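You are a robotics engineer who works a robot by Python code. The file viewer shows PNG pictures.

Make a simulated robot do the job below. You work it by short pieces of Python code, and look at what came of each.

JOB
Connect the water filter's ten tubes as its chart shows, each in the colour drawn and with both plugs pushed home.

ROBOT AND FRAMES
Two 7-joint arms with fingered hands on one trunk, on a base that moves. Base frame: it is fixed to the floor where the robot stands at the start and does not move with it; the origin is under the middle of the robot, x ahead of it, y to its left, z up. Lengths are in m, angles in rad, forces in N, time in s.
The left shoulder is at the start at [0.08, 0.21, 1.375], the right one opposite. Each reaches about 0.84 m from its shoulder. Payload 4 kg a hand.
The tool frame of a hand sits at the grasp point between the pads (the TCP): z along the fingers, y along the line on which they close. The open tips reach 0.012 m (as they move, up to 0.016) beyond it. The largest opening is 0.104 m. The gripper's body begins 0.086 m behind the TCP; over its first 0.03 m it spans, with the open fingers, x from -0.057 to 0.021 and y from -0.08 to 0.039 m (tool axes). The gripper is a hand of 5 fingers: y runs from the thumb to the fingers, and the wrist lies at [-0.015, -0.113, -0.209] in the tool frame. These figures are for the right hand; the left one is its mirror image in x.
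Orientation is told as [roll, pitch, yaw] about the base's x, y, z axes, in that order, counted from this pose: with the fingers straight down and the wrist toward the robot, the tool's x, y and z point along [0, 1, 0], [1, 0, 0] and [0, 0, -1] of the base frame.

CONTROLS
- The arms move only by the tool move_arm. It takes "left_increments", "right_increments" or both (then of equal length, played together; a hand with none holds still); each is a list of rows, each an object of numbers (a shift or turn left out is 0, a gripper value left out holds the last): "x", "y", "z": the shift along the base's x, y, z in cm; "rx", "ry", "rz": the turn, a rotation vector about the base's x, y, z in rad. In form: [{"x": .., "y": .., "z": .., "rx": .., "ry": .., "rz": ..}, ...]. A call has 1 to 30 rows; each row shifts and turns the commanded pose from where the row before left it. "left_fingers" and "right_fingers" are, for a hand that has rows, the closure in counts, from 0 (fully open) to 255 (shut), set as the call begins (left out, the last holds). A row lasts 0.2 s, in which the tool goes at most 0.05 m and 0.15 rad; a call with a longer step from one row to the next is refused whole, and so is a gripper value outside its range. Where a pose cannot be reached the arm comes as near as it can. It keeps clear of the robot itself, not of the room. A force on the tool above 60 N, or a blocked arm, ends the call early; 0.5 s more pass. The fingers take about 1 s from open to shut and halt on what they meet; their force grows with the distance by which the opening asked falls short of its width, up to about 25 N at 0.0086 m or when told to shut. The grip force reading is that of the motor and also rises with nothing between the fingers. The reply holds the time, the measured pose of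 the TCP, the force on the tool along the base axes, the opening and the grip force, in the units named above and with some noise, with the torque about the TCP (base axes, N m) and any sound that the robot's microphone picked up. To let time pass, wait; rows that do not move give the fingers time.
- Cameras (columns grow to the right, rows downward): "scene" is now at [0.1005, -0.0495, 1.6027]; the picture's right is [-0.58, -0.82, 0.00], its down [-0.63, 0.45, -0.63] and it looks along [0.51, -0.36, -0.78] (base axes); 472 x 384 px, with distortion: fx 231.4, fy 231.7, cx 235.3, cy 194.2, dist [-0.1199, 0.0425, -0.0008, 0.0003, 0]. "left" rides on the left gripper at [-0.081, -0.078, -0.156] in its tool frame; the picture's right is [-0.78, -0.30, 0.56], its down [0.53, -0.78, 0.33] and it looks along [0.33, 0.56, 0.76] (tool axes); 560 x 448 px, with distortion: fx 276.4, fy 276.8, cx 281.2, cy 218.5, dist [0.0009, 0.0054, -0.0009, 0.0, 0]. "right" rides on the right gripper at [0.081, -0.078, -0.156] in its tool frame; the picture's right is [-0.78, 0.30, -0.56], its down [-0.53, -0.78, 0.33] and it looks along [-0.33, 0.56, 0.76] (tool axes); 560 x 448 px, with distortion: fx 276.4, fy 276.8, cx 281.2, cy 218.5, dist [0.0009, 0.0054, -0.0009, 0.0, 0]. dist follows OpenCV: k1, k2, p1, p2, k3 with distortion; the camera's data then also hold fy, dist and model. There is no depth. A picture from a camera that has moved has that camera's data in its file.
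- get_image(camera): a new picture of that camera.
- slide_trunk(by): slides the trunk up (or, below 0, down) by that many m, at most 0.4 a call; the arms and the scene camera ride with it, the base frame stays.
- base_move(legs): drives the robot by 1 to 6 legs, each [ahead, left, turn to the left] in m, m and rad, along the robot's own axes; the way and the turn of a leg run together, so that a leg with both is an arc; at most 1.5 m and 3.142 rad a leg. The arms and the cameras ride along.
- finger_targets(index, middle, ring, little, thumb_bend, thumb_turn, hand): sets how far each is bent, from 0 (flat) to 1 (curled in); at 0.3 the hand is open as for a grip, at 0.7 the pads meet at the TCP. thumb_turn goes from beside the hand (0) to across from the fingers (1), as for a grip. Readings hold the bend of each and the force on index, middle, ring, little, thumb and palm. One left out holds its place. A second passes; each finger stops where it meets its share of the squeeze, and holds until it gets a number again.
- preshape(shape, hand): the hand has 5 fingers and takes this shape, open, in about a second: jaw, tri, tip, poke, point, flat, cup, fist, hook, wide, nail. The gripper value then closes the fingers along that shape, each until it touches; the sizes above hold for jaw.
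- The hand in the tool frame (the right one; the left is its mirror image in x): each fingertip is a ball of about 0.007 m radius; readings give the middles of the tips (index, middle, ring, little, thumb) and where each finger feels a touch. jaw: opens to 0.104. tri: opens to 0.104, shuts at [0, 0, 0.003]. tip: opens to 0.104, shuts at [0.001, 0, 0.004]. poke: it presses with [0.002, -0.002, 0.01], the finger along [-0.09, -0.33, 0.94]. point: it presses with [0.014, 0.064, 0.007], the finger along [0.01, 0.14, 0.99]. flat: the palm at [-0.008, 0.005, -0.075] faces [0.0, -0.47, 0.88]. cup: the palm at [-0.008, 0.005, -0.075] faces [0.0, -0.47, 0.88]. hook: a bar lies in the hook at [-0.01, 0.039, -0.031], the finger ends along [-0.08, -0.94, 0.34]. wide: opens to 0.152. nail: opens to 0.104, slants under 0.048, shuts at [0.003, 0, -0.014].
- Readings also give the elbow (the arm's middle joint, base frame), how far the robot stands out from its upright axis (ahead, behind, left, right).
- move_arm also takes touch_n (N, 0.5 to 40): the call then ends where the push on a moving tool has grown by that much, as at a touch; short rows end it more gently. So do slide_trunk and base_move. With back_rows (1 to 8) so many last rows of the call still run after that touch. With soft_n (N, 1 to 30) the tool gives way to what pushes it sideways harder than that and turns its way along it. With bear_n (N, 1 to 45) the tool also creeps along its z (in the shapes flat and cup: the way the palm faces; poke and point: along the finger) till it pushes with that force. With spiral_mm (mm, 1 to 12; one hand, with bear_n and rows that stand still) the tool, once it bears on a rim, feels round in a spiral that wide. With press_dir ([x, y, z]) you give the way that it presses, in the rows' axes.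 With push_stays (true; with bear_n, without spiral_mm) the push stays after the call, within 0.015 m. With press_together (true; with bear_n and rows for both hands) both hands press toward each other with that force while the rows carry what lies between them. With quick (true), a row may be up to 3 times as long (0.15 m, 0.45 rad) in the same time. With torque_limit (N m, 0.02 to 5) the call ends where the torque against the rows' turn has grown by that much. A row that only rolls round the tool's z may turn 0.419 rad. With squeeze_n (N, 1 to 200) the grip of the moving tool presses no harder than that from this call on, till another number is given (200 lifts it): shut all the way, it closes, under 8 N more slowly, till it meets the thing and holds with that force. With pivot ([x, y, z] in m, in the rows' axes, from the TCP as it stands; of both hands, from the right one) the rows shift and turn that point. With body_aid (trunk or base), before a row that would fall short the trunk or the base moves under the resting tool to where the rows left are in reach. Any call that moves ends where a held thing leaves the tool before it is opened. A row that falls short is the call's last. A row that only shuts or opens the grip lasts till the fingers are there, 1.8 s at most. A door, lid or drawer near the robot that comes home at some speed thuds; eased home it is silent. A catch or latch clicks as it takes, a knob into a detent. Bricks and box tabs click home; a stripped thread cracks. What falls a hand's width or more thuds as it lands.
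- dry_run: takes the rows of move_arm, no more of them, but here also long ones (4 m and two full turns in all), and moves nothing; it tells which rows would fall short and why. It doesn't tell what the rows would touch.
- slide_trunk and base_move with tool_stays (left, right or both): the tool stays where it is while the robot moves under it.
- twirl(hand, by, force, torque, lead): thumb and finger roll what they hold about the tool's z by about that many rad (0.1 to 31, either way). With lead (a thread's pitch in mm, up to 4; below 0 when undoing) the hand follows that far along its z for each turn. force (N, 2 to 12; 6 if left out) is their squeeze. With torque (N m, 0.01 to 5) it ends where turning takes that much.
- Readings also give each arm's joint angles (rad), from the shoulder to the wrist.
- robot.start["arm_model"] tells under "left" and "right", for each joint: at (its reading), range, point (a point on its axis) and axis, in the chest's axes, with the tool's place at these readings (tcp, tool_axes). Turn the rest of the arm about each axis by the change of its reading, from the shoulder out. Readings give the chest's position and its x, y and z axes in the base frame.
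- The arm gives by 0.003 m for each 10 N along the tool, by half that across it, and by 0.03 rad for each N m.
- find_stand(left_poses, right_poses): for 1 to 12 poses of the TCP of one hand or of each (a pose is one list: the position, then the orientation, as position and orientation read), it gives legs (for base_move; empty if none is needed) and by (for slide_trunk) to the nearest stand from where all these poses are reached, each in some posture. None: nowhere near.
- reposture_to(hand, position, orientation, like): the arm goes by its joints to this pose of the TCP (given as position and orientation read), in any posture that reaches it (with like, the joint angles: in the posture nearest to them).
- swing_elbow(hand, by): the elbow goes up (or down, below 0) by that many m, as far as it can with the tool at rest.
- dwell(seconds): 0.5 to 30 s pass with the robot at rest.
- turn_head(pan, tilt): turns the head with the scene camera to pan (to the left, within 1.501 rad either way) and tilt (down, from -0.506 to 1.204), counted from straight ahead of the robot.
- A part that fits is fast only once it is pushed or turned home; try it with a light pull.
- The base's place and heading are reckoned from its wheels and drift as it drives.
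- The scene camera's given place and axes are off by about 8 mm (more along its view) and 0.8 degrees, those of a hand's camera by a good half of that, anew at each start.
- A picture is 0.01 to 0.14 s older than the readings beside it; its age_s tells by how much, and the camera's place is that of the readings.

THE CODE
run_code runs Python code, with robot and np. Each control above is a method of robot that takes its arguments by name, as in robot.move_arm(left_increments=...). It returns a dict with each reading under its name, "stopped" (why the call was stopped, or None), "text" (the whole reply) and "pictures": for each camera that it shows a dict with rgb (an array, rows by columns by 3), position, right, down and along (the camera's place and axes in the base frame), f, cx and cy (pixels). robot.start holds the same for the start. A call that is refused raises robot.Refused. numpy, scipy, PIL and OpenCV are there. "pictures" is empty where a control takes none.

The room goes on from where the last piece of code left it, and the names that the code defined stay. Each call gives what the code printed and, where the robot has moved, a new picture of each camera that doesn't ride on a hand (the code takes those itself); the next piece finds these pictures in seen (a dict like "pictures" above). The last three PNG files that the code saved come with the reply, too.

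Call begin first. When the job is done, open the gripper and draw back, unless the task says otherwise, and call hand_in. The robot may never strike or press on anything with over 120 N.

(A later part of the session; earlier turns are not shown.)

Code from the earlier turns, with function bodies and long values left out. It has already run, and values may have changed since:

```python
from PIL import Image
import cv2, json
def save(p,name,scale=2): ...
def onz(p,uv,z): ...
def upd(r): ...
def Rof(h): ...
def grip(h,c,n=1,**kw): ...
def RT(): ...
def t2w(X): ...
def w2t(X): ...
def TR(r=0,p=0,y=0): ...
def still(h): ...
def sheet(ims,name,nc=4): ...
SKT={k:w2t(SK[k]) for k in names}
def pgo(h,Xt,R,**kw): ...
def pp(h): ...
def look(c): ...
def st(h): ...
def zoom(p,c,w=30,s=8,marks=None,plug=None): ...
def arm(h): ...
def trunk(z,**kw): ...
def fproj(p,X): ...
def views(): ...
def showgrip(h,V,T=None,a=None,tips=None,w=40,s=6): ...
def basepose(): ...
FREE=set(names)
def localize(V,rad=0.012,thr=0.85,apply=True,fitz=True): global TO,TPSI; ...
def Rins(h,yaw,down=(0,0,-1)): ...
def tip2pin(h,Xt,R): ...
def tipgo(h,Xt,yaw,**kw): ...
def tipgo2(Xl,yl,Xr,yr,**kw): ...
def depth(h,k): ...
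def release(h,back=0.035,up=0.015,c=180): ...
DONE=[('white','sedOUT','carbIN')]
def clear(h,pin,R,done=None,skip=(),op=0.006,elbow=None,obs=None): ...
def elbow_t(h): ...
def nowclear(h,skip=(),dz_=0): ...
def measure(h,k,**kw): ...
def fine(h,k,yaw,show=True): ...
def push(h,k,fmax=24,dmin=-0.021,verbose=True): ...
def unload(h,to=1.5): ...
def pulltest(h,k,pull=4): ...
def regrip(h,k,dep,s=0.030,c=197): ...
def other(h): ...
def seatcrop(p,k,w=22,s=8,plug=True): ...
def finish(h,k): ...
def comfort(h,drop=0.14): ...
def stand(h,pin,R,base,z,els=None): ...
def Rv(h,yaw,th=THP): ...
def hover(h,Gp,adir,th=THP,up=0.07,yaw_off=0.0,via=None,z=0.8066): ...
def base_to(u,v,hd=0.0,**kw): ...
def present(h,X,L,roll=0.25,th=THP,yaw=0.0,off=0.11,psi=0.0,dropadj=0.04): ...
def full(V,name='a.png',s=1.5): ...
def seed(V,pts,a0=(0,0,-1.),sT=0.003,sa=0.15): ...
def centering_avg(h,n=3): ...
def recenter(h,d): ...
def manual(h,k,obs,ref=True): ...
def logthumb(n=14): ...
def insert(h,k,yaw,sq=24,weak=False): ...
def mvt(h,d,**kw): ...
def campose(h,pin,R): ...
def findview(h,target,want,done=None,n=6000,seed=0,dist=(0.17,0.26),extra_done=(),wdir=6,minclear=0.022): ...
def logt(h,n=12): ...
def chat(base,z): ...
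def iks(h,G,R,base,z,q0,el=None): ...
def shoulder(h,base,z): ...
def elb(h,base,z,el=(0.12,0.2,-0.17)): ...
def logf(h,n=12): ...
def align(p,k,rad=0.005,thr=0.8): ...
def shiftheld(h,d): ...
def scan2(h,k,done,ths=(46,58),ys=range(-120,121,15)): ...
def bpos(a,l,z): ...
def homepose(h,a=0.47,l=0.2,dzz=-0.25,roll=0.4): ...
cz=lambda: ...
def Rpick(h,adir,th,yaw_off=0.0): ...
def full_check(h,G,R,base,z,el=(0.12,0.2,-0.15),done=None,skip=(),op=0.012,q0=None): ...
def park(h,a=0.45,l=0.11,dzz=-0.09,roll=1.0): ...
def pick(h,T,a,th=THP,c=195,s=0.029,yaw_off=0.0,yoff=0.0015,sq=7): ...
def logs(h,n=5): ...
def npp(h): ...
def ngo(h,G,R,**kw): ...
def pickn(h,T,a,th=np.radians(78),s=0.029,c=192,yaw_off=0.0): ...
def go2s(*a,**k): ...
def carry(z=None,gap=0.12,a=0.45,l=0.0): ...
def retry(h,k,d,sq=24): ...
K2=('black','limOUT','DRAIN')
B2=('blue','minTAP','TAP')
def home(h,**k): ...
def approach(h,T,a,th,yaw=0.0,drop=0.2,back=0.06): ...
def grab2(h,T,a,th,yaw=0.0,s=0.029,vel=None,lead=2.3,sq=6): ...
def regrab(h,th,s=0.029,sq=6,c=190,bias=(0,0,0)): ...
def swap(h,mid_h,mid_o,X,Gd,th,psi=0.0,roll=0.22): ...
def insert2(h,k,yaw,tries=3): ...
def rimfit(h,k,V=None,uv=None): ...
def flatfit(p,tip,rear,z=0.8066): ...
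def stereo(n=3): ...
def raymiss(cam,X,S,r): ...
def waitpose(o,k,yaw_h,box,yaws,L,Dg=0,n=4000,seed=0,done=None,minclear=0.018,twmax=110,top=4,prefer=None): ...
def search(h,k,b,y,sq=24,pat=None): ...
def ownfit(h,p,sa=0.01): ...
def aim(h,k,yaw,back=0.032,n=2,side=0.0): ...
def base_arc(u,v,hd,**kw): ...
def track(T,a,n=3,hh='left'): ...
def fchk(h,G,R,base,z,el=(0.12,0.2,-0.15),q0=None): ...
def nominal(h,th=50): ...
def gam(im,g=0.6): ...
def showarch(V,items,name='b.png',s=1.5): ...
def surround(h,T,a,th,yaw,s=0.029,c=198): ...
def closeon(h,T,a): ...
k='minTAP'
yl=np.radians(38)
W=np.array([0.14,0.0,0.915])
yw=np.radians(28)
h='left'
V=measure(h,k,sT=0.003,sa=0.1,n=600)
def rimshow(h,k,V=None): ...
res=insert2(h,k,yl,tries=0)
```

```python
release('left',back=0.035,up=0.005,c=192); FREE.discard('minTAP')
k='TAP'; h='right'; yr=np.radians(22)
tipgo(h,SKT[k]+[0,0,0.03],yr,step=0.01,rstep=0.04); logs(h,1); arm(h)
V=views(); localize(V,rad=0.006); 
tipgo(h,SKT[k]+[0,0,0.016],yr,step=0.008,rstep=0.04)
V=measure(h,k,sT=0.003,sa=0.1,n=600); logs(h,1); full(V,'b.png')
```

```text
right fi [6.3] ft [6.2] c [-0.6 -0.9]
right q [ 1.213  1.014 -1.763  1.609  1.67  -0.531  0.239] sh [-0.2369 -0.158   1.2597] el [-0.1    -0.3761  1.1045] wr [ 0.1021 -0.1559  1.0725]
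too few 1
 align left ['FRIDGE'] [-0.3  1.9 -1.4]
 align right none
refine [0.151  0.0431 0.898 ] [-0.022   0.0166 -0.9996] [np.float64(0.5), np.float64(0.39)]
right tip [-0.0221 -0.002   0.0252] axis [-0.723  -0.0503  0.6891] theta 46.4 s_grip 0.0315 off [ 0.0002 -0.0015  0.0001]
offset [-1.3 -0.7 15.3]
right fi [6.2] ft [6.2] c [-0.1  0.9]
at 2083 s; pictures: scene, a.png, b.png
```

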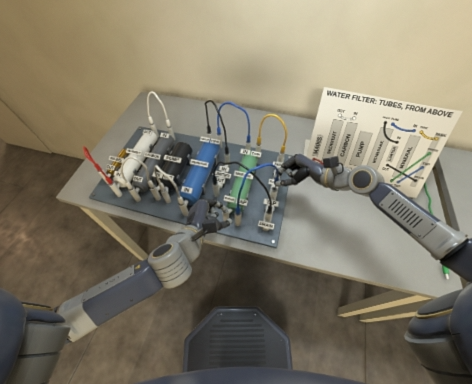

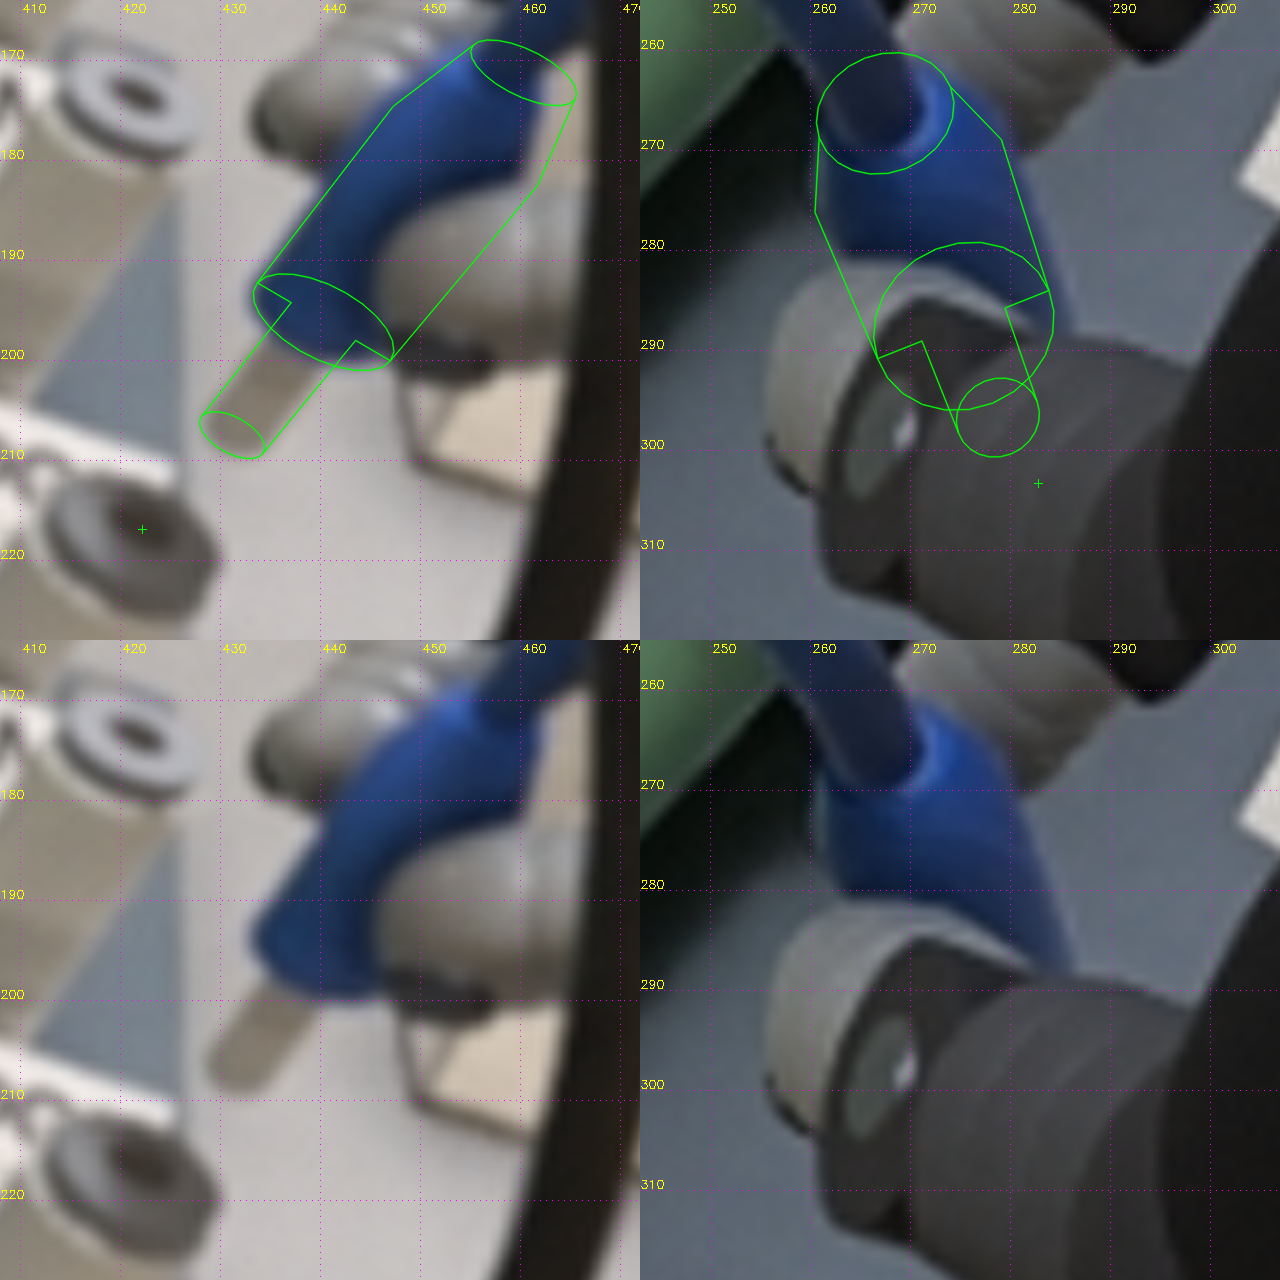

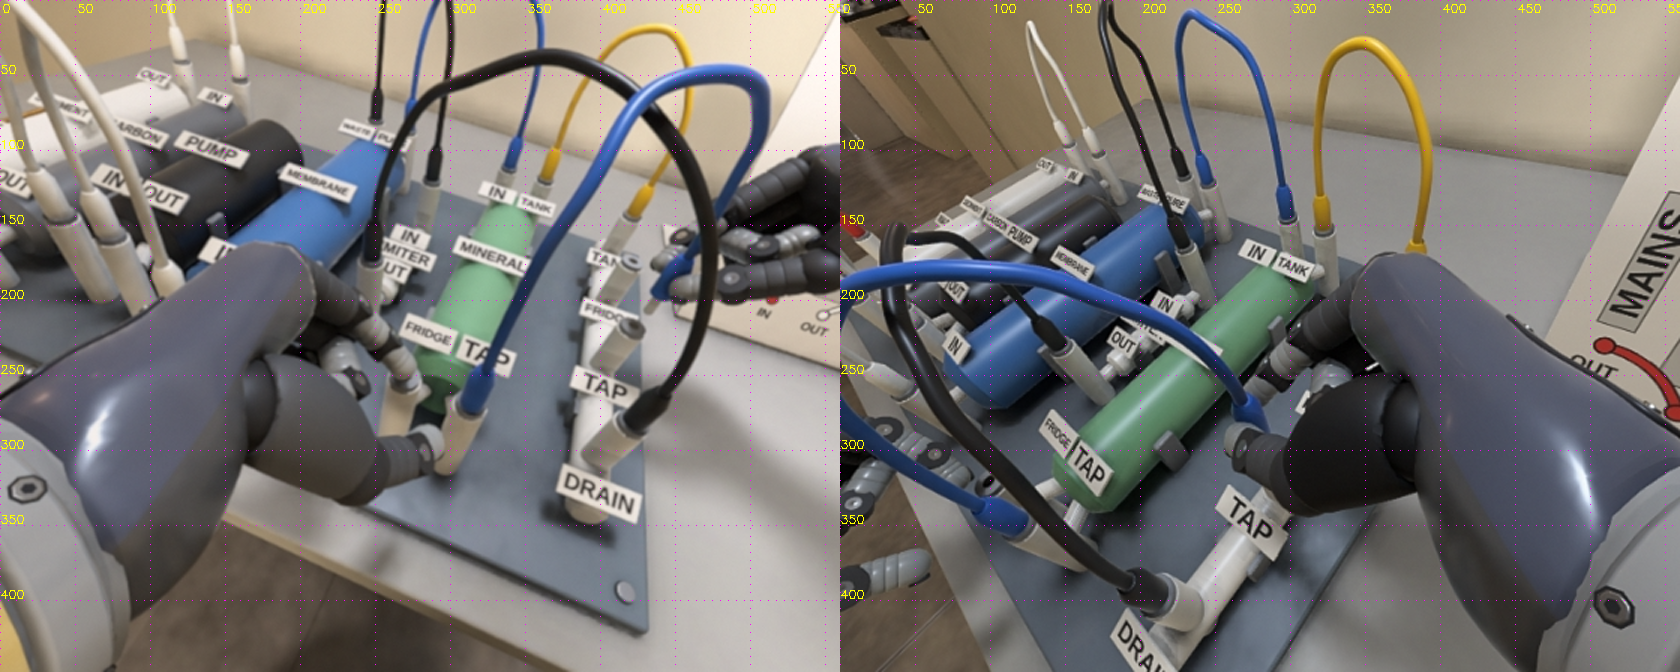

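```python
res=insert2(h,k,yr,tries=0)
if res!='snap': p=rimshow(h,k)
```

```text
align left ['FRIDGE'] [-0.3  1.9 -1.4]
 align right none
refine [0.1521 0.0451 0.8911] [-0.0018 -0.0031 -1.    ] [np.float64(0.47), np.float64(0.4)]
right tip [-0.0221 -0.0022  0.0246] axis [-0.7268 -0.0538  0.6848] theta 46.7 s_grip 0.0312 off [ 0.0004 -0.0013  0.0003]
offset [-0.2  1.3  8.4]
pre [ 0.2 -1.8  3.7]
push TAP rim 1.8/-0 1.7/2 1.3/3 -0.1/5 | lat [ 1.3 -1.9] [-0.4  0.1]
RESULT TAP rim
right pp [0.1539 0.0424 0.9135] F [-0.4, 0.2, 5.1] gap 0.0069 gf 5.3 ff [6.4, 0.0, 0.1, 0.0, 6.2, 0.0] tips [0.0011, 0.009, 0.0036] [0.0009, -0.0145, 0.0028] [('right_touch', [[0.0008, 0.0038, 0.0039], None, None, None, [0.0005, -0.009, 0.0033]])]
 align left ['FRIDGE'] [-0.3  1.8 -1.5]
socket px [422.2 216.8]
at 2087 s; pictures: scene, a.png, b.png
```

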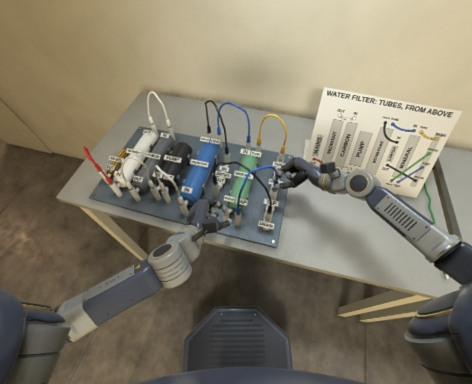

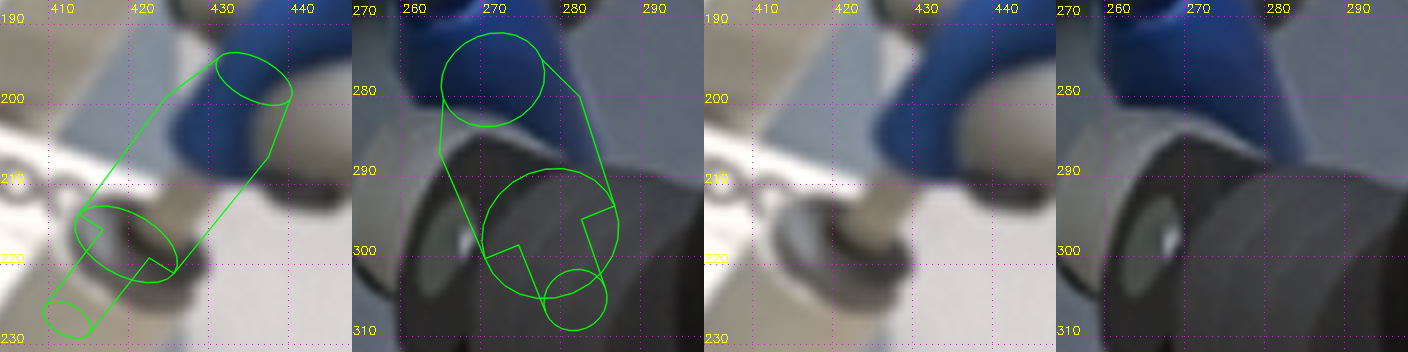

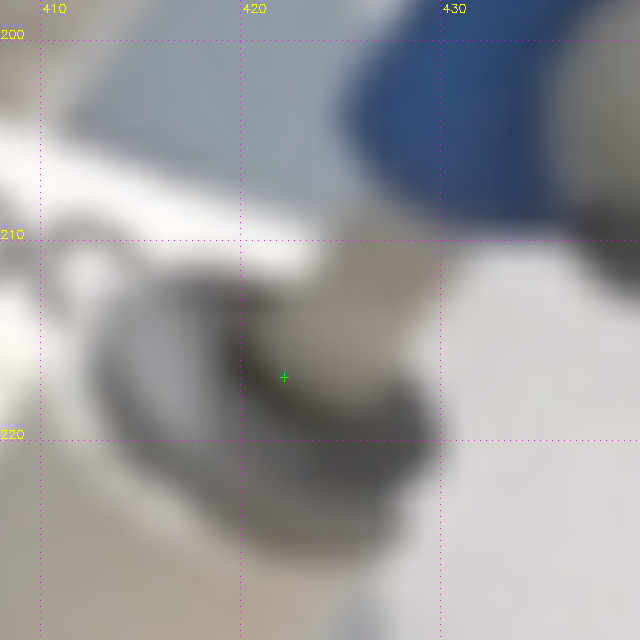

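```python
zs=t2w(SKT[k])[2]
d=(onz(p,(423.9,215.9),zs)-onz(p,(422.1,216.5),zs))@RT(); print(d)
res=retry(h,k,d); print('RESULT',res); st(h)
V=views(); sheet([seatcrop(p,k) for p in V[:2]]+[seatcrop(p,k,plug=False) for p in V[:2]],'a.png',4)
if res!='snap': p=rimshow(h,k,V)
```

```text
[ 0.0019 -0.0019  0.    ]
push TAP force 1.0/0 -0.6/1 -3.0/2 -3.8/3 -4.7/5 -6.7/4 -6.6/5 -8.3/7 | lat [1.3 0.2] [ 0.3 -0.8]
push TAP snap -9.5/8 -9.9/10 -11.6/12 -12.5/12 -16.0/11 heard: snap | lat [ 1.2 -0.7] [ 0.1 -0.8]
pull TAP F -4.1 moved mm 0.1 depth -15.7 
push TAP force -15.9/-1 -16.3/3 -15.6/6 -16.1/10 -16.0/13 | lat [ 0.8 -0.6] [ 0.1 -1.5]
RESULT snap
right pp [0.1525 0.0447 0.8989] F [2.4, -0.4, 0.6] gap 0.004 gf 24.1 ff [24.2, 0.1, 0.0, 0.0, 22.1, 0.0] tips [0.0015, 0.0086, 0.004] [0.0008, -0.0123, 0.0033] [('right_touch', [[0.001, 0.0064, 0.0038], None, None, None, [0.0003, -0.0066, 0.0028]])]
at 2102 s; pictures: scene, a.png
```

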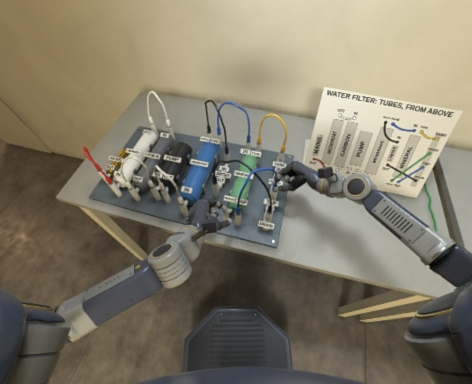

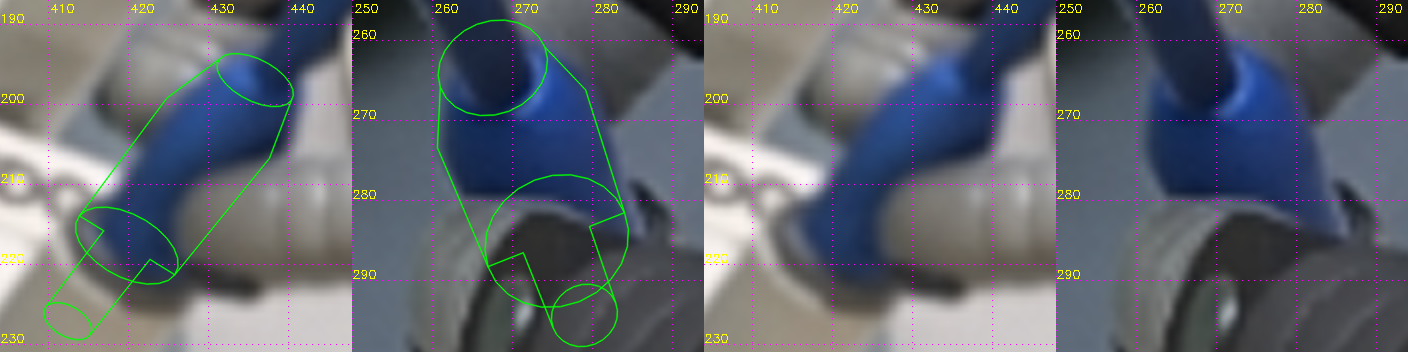

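```python
release('right',back=0.05,up=0.02); FREE.discard('TAP'); DONE.append(B2)
pgo('right',[0.16,-0.05,0.97],Rof('right'),step=0.02)
pgo('left',[-0.03,0.19,0.94],Rof('left'),step=0.02); print(nowclear('left'))
still('left'); VK=views(); showarch(VK[:2],[K2,B2,DONE[1]])
trunk(1.44); home('left'); park('right',a=0.42,l=0.27,dzz=-0.12); arm('left'); arm('right')
G=np.array([0.055,-0.515,0.8075]); R=Rpick('left',[-1,0,0],np.radians(80))
for base in [(-0.33,-0.7,0.5),(-0.31,-0.75,0.7),(-0.33,-0.6,0.4),(-0.31,-0.65,0.7),(-0.31,-0.8,0.9)]:
    full_check('left',G,R,base,1.32,el=(0.12,0.2,-0.15))
```

```text
(0.078, 'index', 'minFR')
Traceback (most recent call last):
  File "code188", line 2, in home
    G,R=homepose(h,**k); pgo(h,G,R,step=0.035,rstep=0.1); comfort(h,0.14)
                         ~~~^^^^^^^^^^^^^^^^^^^^^^^^^^^^
  File "code15", line 9, in pgo
    def pgo(h,Xt,R,**kw): return goto(h,t2w(Xt)-R@PIN[h],R,**kw)
                                 ~~~~^^^^^^^^^^^^^^^^^^^^^^^^^^^
  File "code33", line 14, in goto
    if not ok: chk(h,p,R)
               ~~~^^^^^^^
  File "code33", line 5, in chk
    if np.linalg.norm(e)>tol or np.linalg.norm(er)>rtol: raise Halt(f'{h} short {e} {er} q={qof(h)}')
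                                                         ^^^^^^^^^^^^^^^^^^^^^^^^^^^^^^^^^^^^^^^^^^^^
Halt: left short [-0.02   -0.0263 -0.0125] [-0.0845 -0.0358  0.0767] q=[ 1.175  1.777 -2.107  2.1    0.552 -0.387  1.894]
at 2112 s; pictures: scene, b.png
```

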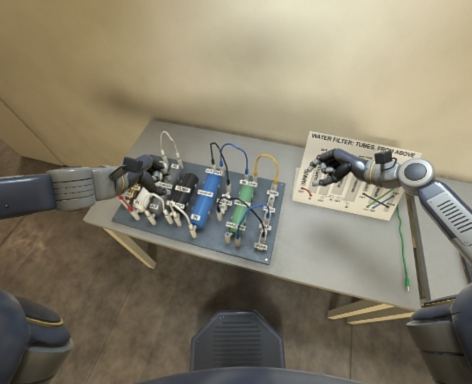

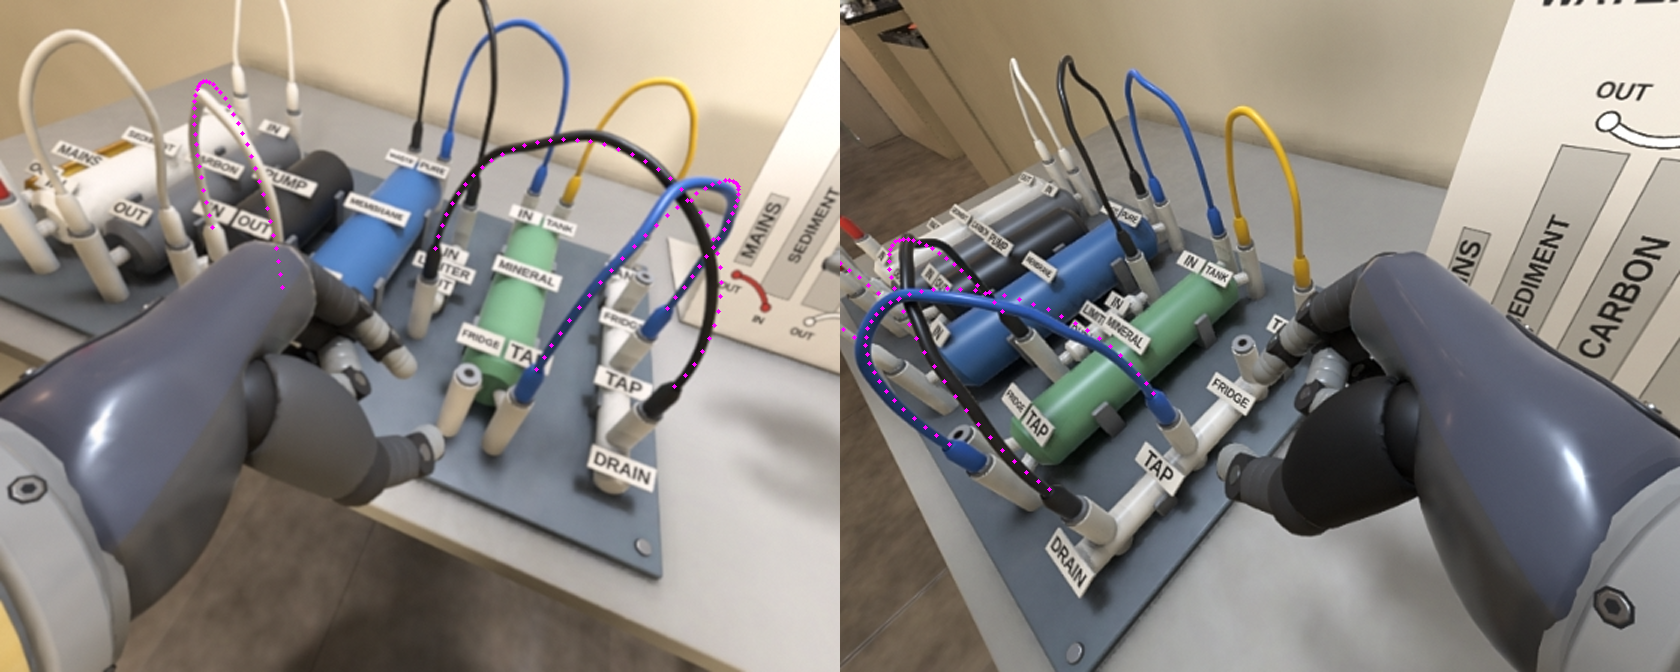

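```python
arm('left'); st('left'); print(nowclear('left'))
comfort('left',0.12); arm('left'); home('left'); arm('left'); print(nowclear('left'))
park('right',a=0.42,l=0.27,dzz=-0.12); arm('right')
G=np.array([0.055,-0.515,0.8075]); R=Rpick('left',[-1,0,0],np.radians(80))
for base in [(-0.33,-0.7,0.5),(-0.31,-0.75,0.7),(-0.33,-0.6,0.4),(-0.31,-0.65,0.7),(-0.31,-0.8,0.9)]:
    full_check('left',G,R,base,1.32,el=(0.12,0.2,-0.15))
```

```text
left q [ 1.175  1.777 -2.107  2.1    0.552 -0.387  1.894] sh [-0.3502  0.2445  1.4397] el [-0.3331  0.5361  1.5109] wr [-0.1369  0.3729  1.3519]
left pp [0.0154 0.3076 1.175 ] F [-0.3, 0.2, -0.9] gap 0.0264 gf 0.1 ff [0.1, 0.1, 0.0, 0.0, 0.0, 0.0] tips [-0.0002, 0.0198, 0.0036] [0.0002, -0.0207, 0.0031] [('left_touch', [[-0.0009, 0.0058, 0.0041], None, None, None, [-0.0013, -0.0055, 0.0029]])]
(0.148, 'index', 'arch pumpOUT')
left q [ 1.403  1.131 -1.733  2.096  0.881 -0.873  1.016] sh [-0.3507  0.2442  1.4412] el [-0.4004  0.513   1.3162] wr [-0.1369  0.3725  1.3513]
left q [ 1.326  1.112 -1.532  1.988  1.065 -1.044  0.749] sh [-0.3506  0.2457  1.4414] el [-0.3797  0.5133  1.3076] wr [-0.1097  0.4017  1.3789]
(0.158, 'index', 'arch pumpOUT')
right q [ 1.751  1.283 -1.407  1.831  2.187 -1.026  0.241] sh [-0.236  -0.1596  1.4401] el [-0.2272 -0.4469  1.3519] wr [ 0.0445 -0.3402  1.4239]
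left [-0.33 -0.7   0.5 ] 1.32 [-0.48  0.83 -1.16  0.66  0.38 -1.73  2.18] e0.000 m0.28 el [-0.15 -0.45  1.11] wr [ 0.08 -0.63  1.02] (0.035, 'curl', 'table')
left [-0.31 -0.75  0.7 ] 1.32 [-0.58  0.84 -1.1   0.61  0.28 -1.65  2.04] e0.000 m0.36 el [-0.17 -0.49  1.11] wr [ 0.08 -0.63  1.02] (0.035, 'curl', 'table')
left [-0.33 -0.6   0.4 ] 1.32 [-0.72  0.88 -1.01  0.47  0.42 -1.74  2.3 ] e0.000 m0.27 el [-0.12 -0.43  1.12] wr [ 0.08 -0.63  1.02] (0.035, 'curl', 'table')
left [-0.31 -0.65  0.7 ] 1.32 [-0.95  0.92 -0.88  0.33  0.27 -1.63  2.12] e0.000 m0.30 el [-0.16 -0.48  1.13] wr [ 0.08 -0.63  1.02] (0.035, 'curl', 'table')
left [-0.31 -0.8   0.9 ] 1.32 [-0.81  0.94 -0.96  0.29  0.21 -1.45  1.86] e0.000 m0.26 el [-0.19 -0.57  1.14] wr [ 0.08 -0.63  1.02] (0.035, 'curl', 'table')
at 2117 s; pictures: scene
```

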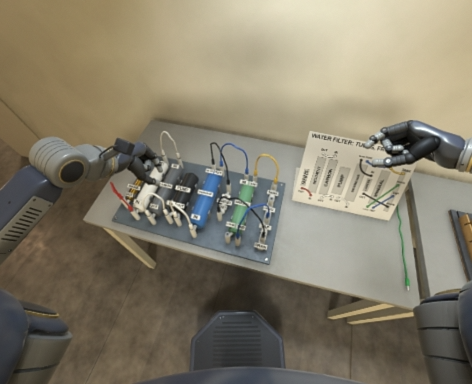

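```python
for base in [(-0.3,-0.8,0.3),(-0.3,-0.85,0.45),(-0.3,-0.78,0.45),(-0.3,-0.72,0.3),(-0.3,-0.9,0.6)]:
    full_check('left',G,R,base,1.29,el=(0.12,0.2,-0.15))
base_to(-0.36,-0.45,0.0)
upd(robot.turn_head(pan=-0.9,tilt=1.0)); p=look('scene'); save(cv2.resize(p['rgb'],None,fx=2,fy=2,interpolation=cv2.INTER_CUBIC),'a.png') if False else Image.fromarray(cv2.resize(p['rgb'],None,fx=2,fy=2,interpolation=cv2.INTER_CUBIC)).save('a.png')
upd(robot.turn_head(pan=0.0,tilt=1.0))
```

```text
left [-0.3 -0.8  0.3] 1.29 [ 0.38  0.82 -1.68  1.28  0.48 -1.85  2.25] e0.000 m0.16 el [-0.13 -0.42  1.09] wr [ 0.08 -0.63  1.02] (0.035, 'curl', 'table')
left [-0.3  -0.85  0.45] 1.29 [ 0.25  0.83 -1.57  1.15  0.41 -1.77  2.07] e0.000 m0.24 el [-0.17 -0.47  1.09] wr [ 0.08 -0.63  1.02] (0.035, 'curl', 'table')
left [-0.3  -0.78  0.45] 1.29 [ 0.05  0.8  -1.48  1.12  0.41 -1.85  2.18] e0.000 m0.16 el [-0.14 -0.43  1.08] wr [ 0.08 -0.63  1.02] (0.035, 'curl', 'table')
left [-0.3  -0.72  0.3 ] 1.29 [ 0.1   0.78 -1.53  1.19  0.5  -1.93  2.36] e0.000 m0.08 el [-0.1  -0.39  1.08] wr [ 0.08 -0.63  1.02] (0.035, 'curl', 'table')
left [-0.3 -0.9  0.6] 1.29 [ 0.09  0.86 -1.44  0.97  0.34 -1.66  1.9 ] e0.000 m0.35 el [-0.19 -0.52  1.09] wr [ 0.08 -0.63  1.02] (0.035, 'curl', 'table')
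base [-0.356 -0.454  0.004]
at 2124 s; pictures: scene, a.png
```

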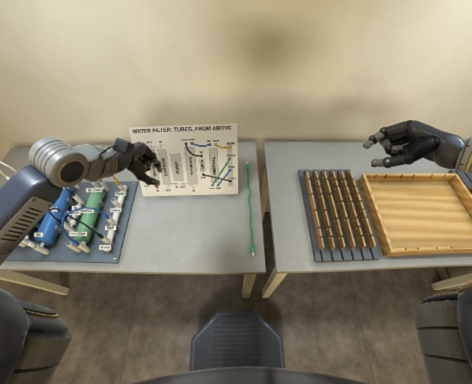

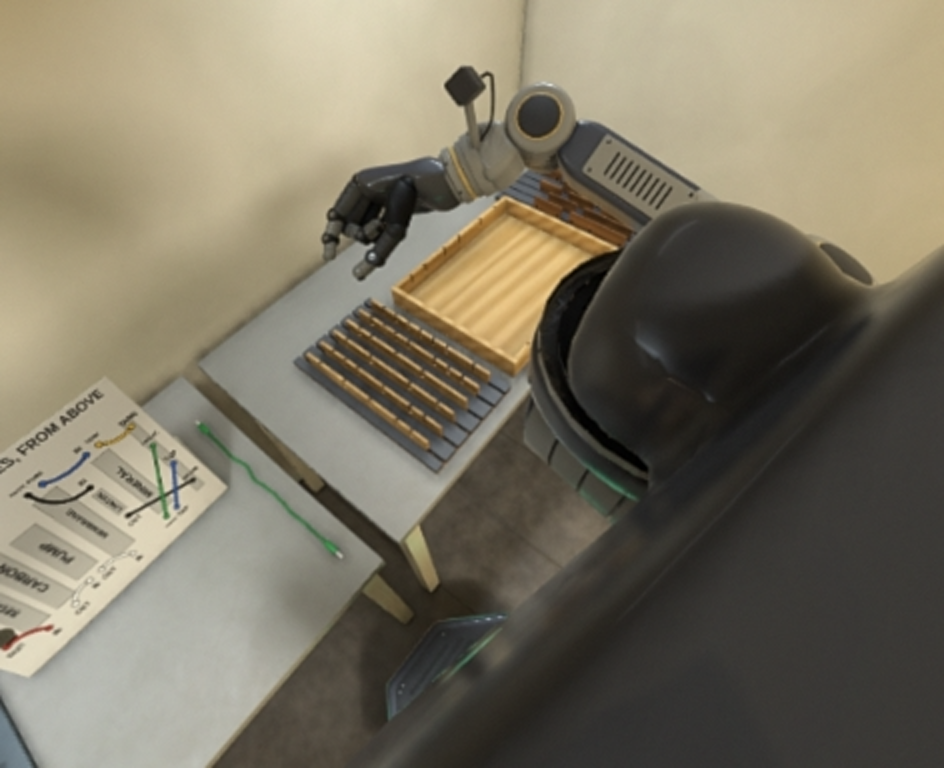

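```python
r=upd(robot.base_move(legs=[[0,0,-1.0]])); print(r['stopped'])
upd(robot.turn_head(pan=-0.3,tilt=1.05)); p=look('scene'); Image.fromarray(cv2.resize(p['rgb'],None,fx=2,fy=2,interpolation=cv2.INTER_CUBIC)).save('a.png')
upd(robot.turn_head(pan=0.0,tilt=1.0)); r=upd(robot.base_move(legs=[[0,0,1.0]])); print(r['stopped'],basepose())
```

```text
None
None (np.float64(-0.35904207841596947), np.float64(-0.4586771167403264), np.float64(-0.0019896012833017507))
at 2133 s; pictures: scene, a.png
```

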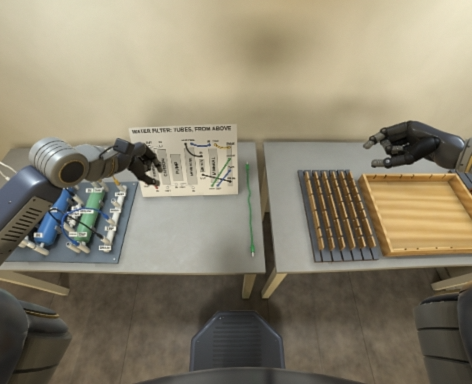

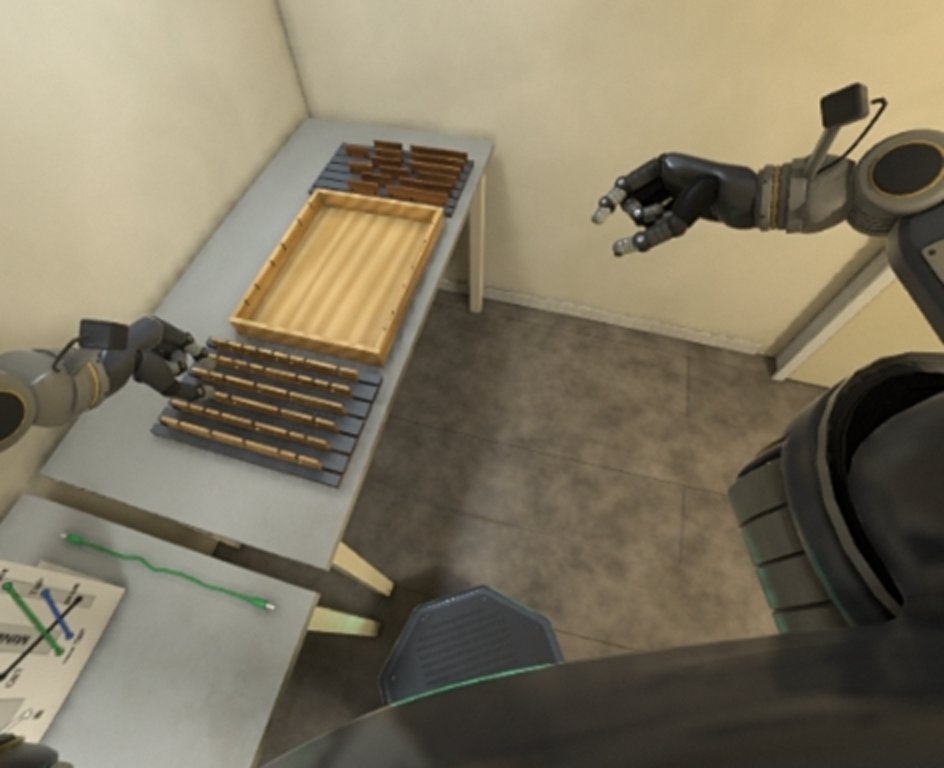

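```python
base_to(-0.36,-0.87,0.0); base_arc(-0.31,-0.87,0.5)
h='left'; upd(robot.preshape(shape='nail',hand=h)); grip(h,199,1,squeeze_n=5)
th=np.radians(80); R=Rpick(h,[-1,0,0],th)
pgo(h,[0.045,-0.515,1.08],R,step=0.03,rstep=0.1); arm(h)
trunk(1.31); arm(h); arm('right'); print(nowclear(h),pp('right')); still(h); V=views(); full(V)
```

```text
base [-0.363 -0.87   0.002]
base [-0.304 -0.87   0.511] None []
left q [ 0.312  1.049 -1.513  1.421  0.553 -2.016  1.991] sh [-0.3385 -0.6508  1.44  ] el [-0.1762 -0.4474  1.2894] wr [ 0.0633 -0.6292  1.2918]
left q [ 0.311  1.061 -1.525  1.422  0.569 -2.011  2.002] sh [-0.338  -0.6511  1.3119] el [-0.1742 -0.4464  1.1646] wr [ 0.0639 -0.6301  1.1645]
right q [ 1.752  1.281 -1.407  1.833  2.187 -1.028  0.239] sh [-0.1335 -1.0178  1.3119] el [-0.0599 -1.2955  1.223 ] wr [ 0.1802 -1.1296  1.2951]
(0.18, 'curl', 'table') [ 0.1931 -0.9093  1.1929]
at 2147 s; pictures: scene, a.png
```

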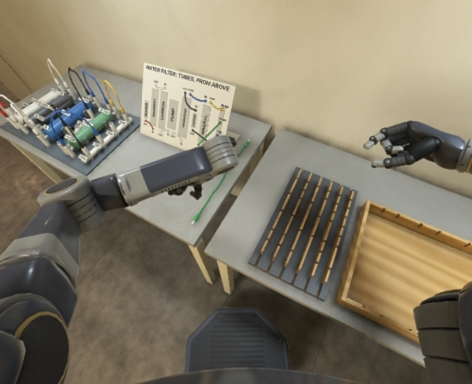

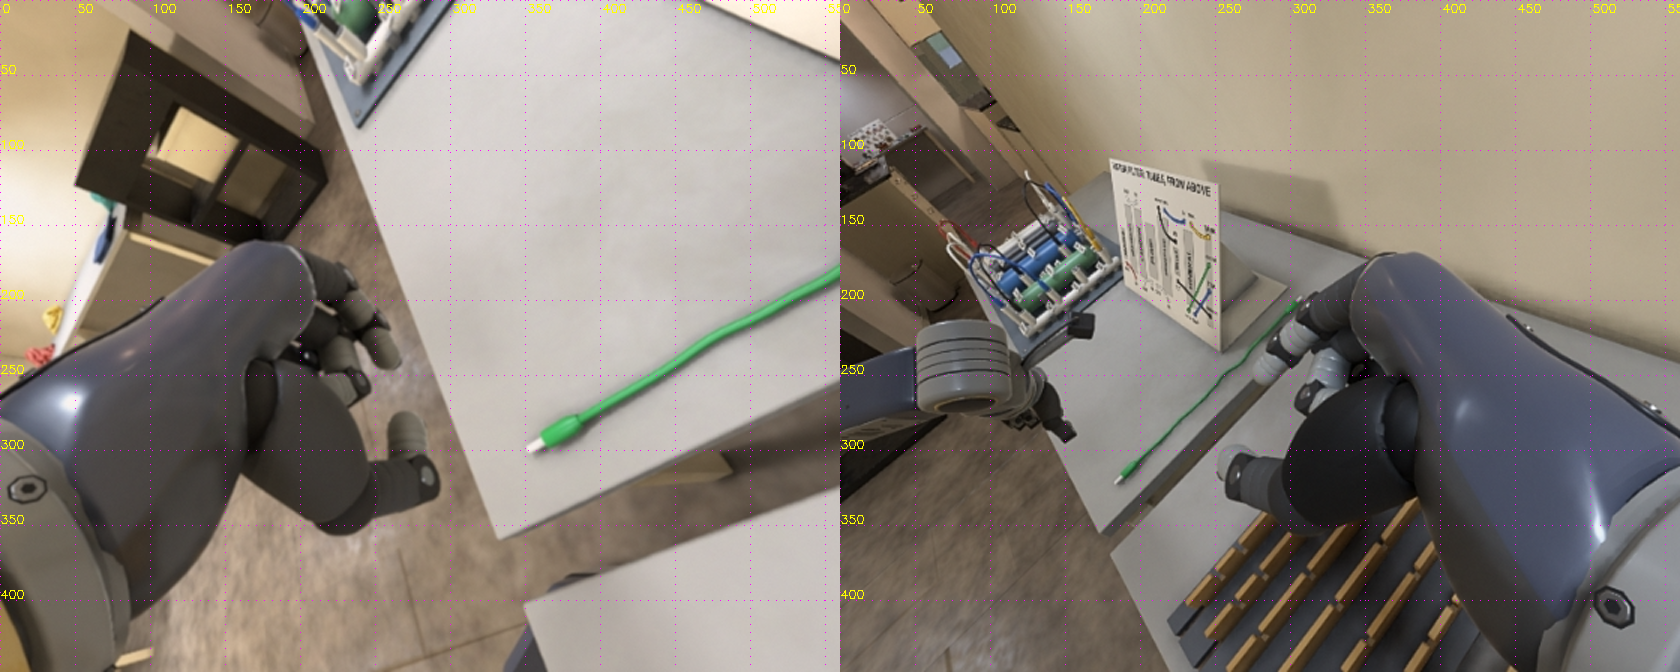

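```python
T,a=flatfit(V[0],(353,299),(386,280)); print(w2t(T),a@RT())
G=w2t(T-a*0.028); ad=a@RT(); ad[2]=0
V,T,a=hover(h,G[:2],ad,th,up=0.05)
print(w2t(T),a@RT())
```

```text
refine [ 0.0173 -0.5195  0.8066] [-1.     -0.0027  0.0005] [np.float64(0.49)]
[ 0.0173 -0.5195  0.8066] [-1.     -0.0027  0.0005]
clear (0.036, 'curl', 'table')
left q [ 0.264  0.922 -1.599  1.218  0.48  -1.801  2.042] sh [-0.338  -0.6509  1.3102] el [-0.1806 -0.4695  1.1293] wr [ 0.0657 -0.6322  1.0714]
now (0.037, 'curl', 'table')
refine [ 0.0186 -0.5191  0.8066] [-1.      0.0004  0.0002] [np.float64(0.48)]
[ 0.0186 -0.5191  0.8066] [-1.      0.0004  0.0002]
at 2149 s; pictures: scene, a.png
```

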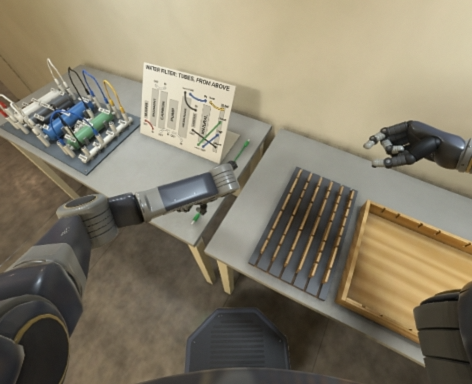

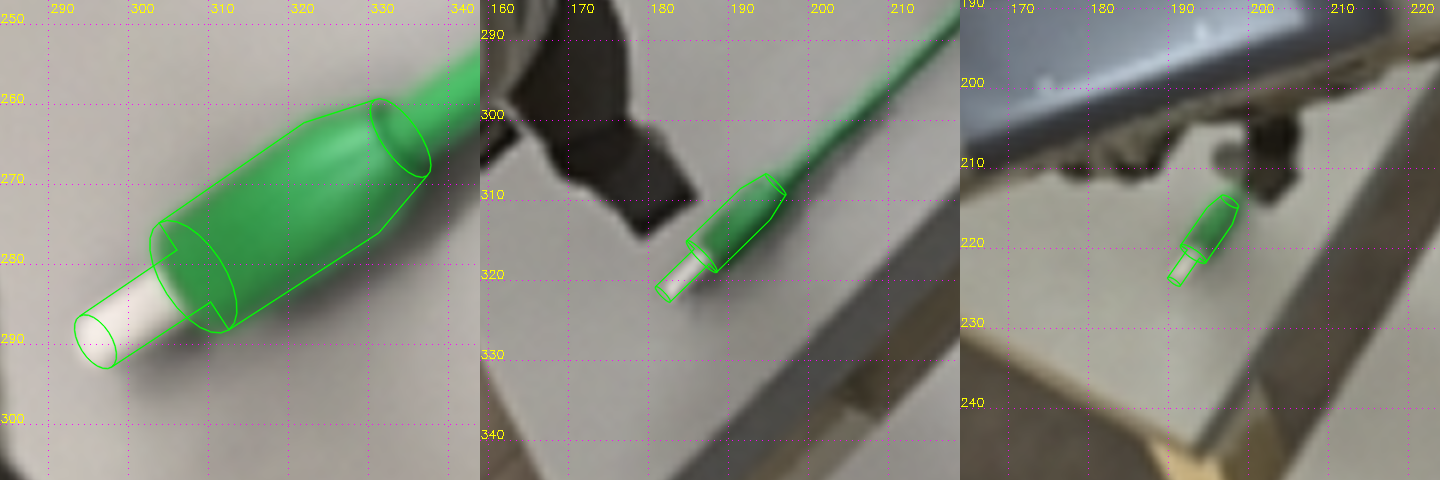

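```python
pickn(h,T,a,th,s=0.028,c=199); arm(h)
grip(h,255,1,squeeze_n=12); logs(h,4)
V=views(); sheet(showgrip(h,V),'a.png',3)
```

```text
clear (0.018, 'curl', 'table')
STOPPED stopped in row 14 (left hand): the force on the tool changed by as much as was asked; the commanded pose now lies on the row's line, as far along as the tool got
touch z 0.8105651524634767
left pp [ 0.0406 -0.5194  0.7931] F [0.6, -0.5, 2.3] gap 0.0086 gf 5.0 ff [7.2, 0.0, 0.0, 0.0, 4.5, 0.1] tips [-0.0027, 0.0107, -0.0147] [-0.0036, -0.0129, -0.0165] [('left_touch', [[-0.0044, 0.0074, -0.0118], None, None, None, [-0.0028, -0.0069, -0.0158]])]
left pp [ 0.0424 -0.5188  0.8061] F [-0.1, 0.2, -0.5] gap 0.0082 gf 5.2 ff [4.2, 0.0, 0.0, 0.1, 4.3, 0.0] tips [-0.0027, 0.0107, -0.0147] [-0.0036, -0.0129, -0.0165] [('left_touch', [[-0.0025, 0.0052, -0.0145], None, None, None, [-0.0036, -0.0069, -0.0147]])]
left q [ 0.222  0.843 -1.621  1.077  0.429 -1.672  2.068] sh [-0.338  -0.651   1.3106] el [-0.184  -0.4862  1.1117] wr [ 0.0609 -0.6338  1.0185]
left fi [5.7 5.7 5.8 5.6] ft [5.8 5.7 5.7 5.6] c [-0.3 -0. ]
at 2160 s; pictures: scene, a.png
```

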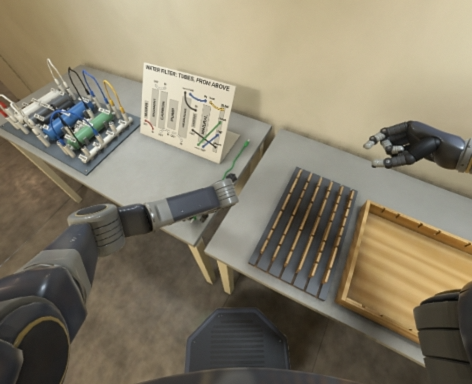

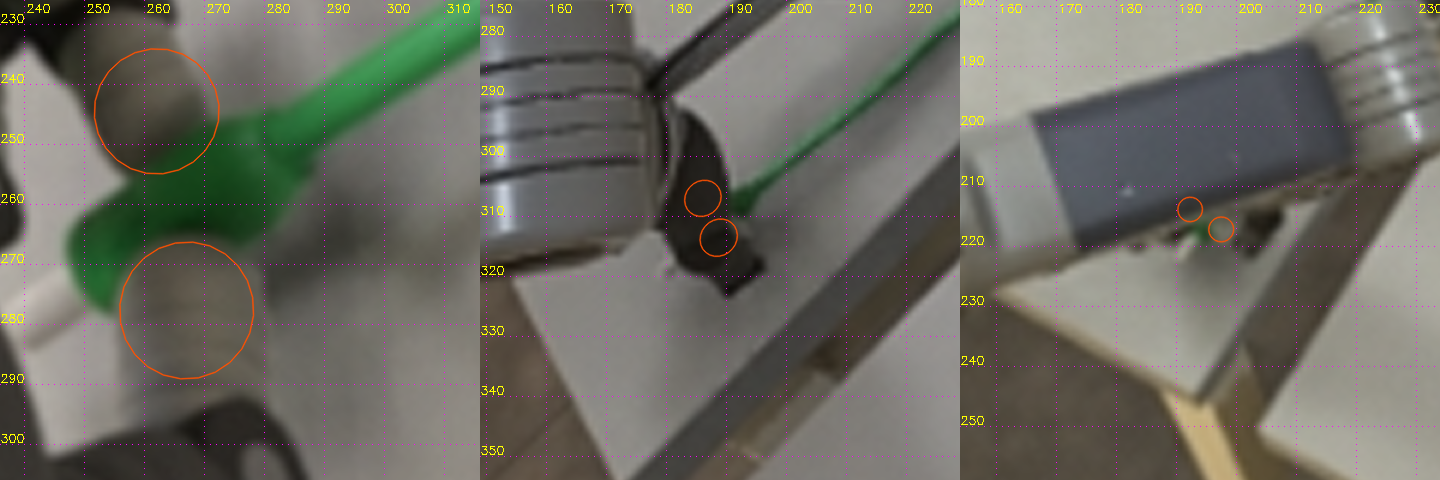

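```python
ngo(h,[0.05,-0.518,0.86],Rof(h),step=0.012)
ngo(h,[0.07,-0.516,0.95],TR(0,-0.12,1.35),step=0.015,rstep=0.05); logs(h,1); arm(h)
trunk(1.455); logs(h,1); V1=views()
ngo(h,[0.10,-0.51,1.22],TR(0,-0.25,1.1),step=0.018,rstep=0.05); logs(h,1); arm(h)
ngo(h,[0.10,-0.49,1.37],TR(0,-0.3,0.8),step=0.018,rstep=0.05); logs(h,1); arm(h)
V=views(); full(V)
```

```text
left fi [5.7] ft [5.6] c [-0.5 -0.9]
left q [ 0.391  1.016 -1.684  1.543  0.337 -1.819  2.012] sh [-0.3381 -0.6508  1.3097] el [-0.1943 -0.4379  1.1535] wr [ 0.0222 -0.6453  1.1307]
left fi [5.] ft [5.1] c [1.3 0.3]
left fi [5.2] ft [5.2] c [-0.2 -0.9]
left q [ 0.415  1.278 -1.602  1.745  0.407 -1.852  1.785] sh [-0.3372 -0.6503  1.458 ] el [-0.1799 -0.409   1.3719] wr [ 0.0101 -0.6418  1.3839]
left fi [5.2] ft [5.2] c [0.7 1. ]
left q [ 0.585  1.55  -1.299  1.885  0.668 -1.749  1.368] sh [-0.337  -0.6497  1.4595] el [-0.2164 -0.3746  1.4478] wr [-0.0281 -0.5958  1.525 ]
at 2171 s; pictures: scene, a.png
```

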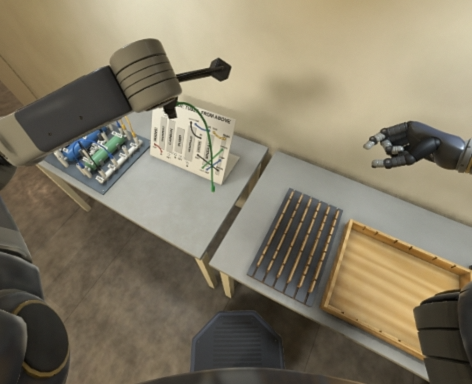

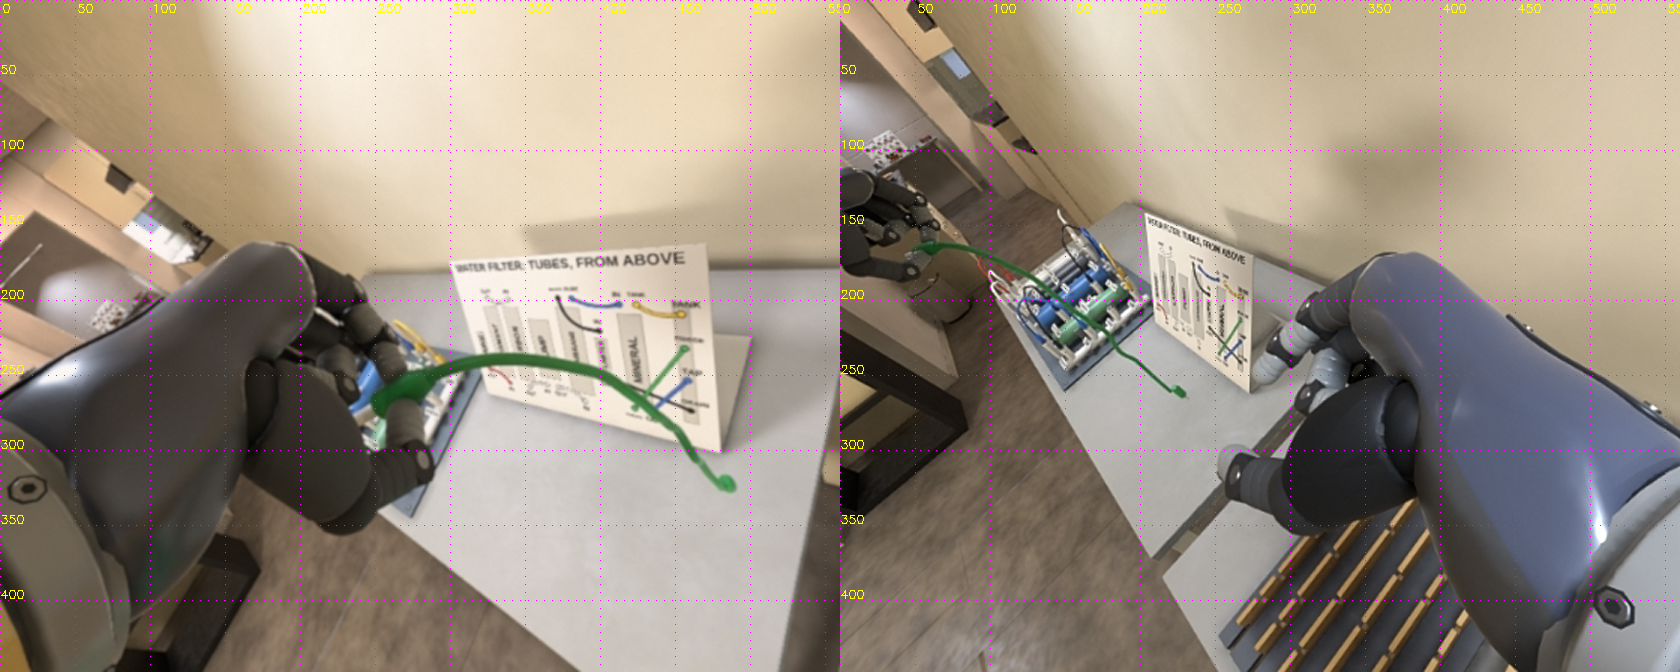

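```python
base_arc(-0.36,-0.68,0.15,tool_stays='left'); logs(h,1)
ngo(h,[0.115,-0.45,1.375],TR(0,-0.27,0.15),step=0.015,rstep=0.05); logs(h,1); arm(h)
base_arc(-0.36,-0.52,0.0,tool_stays='left'); logs(h,1)
base_to(-0.36,-0.28,0.0); logs(h,1)
ngo(h,[0.115,-0.215,1.375],TR(0,-0.27,0.0),step=0.015,rstep=0.05); logs(h,1); arm(h)
o='right'; thg=np.radians(45); grip(o,165,1,squeeze_n=4)
pgo(o,[0.10,-0.44,1.04],Rv(o,0,thg),step=0.035,rstep=0.1); comfort(o,0.23); arm(o)
upd(robot.dwell(seconds=1.0)); logs('left',1); V=views(); full(V)
```

```text
base [-0.365 -0.68   0.15 ] None []
left fi [5.6] ft [5.7] c [ 0.1 -1.7]
left fi [5.4] ft [5.3] c [1.8 0.2]
left q [ 0.904  1.71  -1.307  2.051  0.969 -1.379  1.203] sh [-0.3151 -0.4586  1.4524] el [-0.1849 -0.1901  1.4888] wr [-0.0501 -0.4551  1.5334]
base [-0.356 -0.513 -0.002] None []
left fi [5.9] ft [5.9] c [-0.2 -1. ]
base [-0.366 -0.284  0.002]
left fi [5.1] ft [5.1] c [ 0.7 -0.1]
left fi [5.2] ft [5.2] c [ 0.8 -0.8]
left q [ 0.578  1.759 -1.358  2.056  0.923 -1.58   1.461] sh [-0.2821 -0.0711  1.456 ] el [-0.0453  0.1067  1.5079] wr [-0.0466 -0.1931  1.5316]
right q [ 1.482  0.819 -1.981  1.553  1.578 -0.456  0.054] sh [-0.282  -0.4897  1.4585] el [-0.2804 -0.715   1.2596] wr [-0.0143 -0.5985  1.1819]
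left fi [5.1] ft [5.2] c [ 0.4 -1.1]
at 2197 s; pictures: scene, a.png
```

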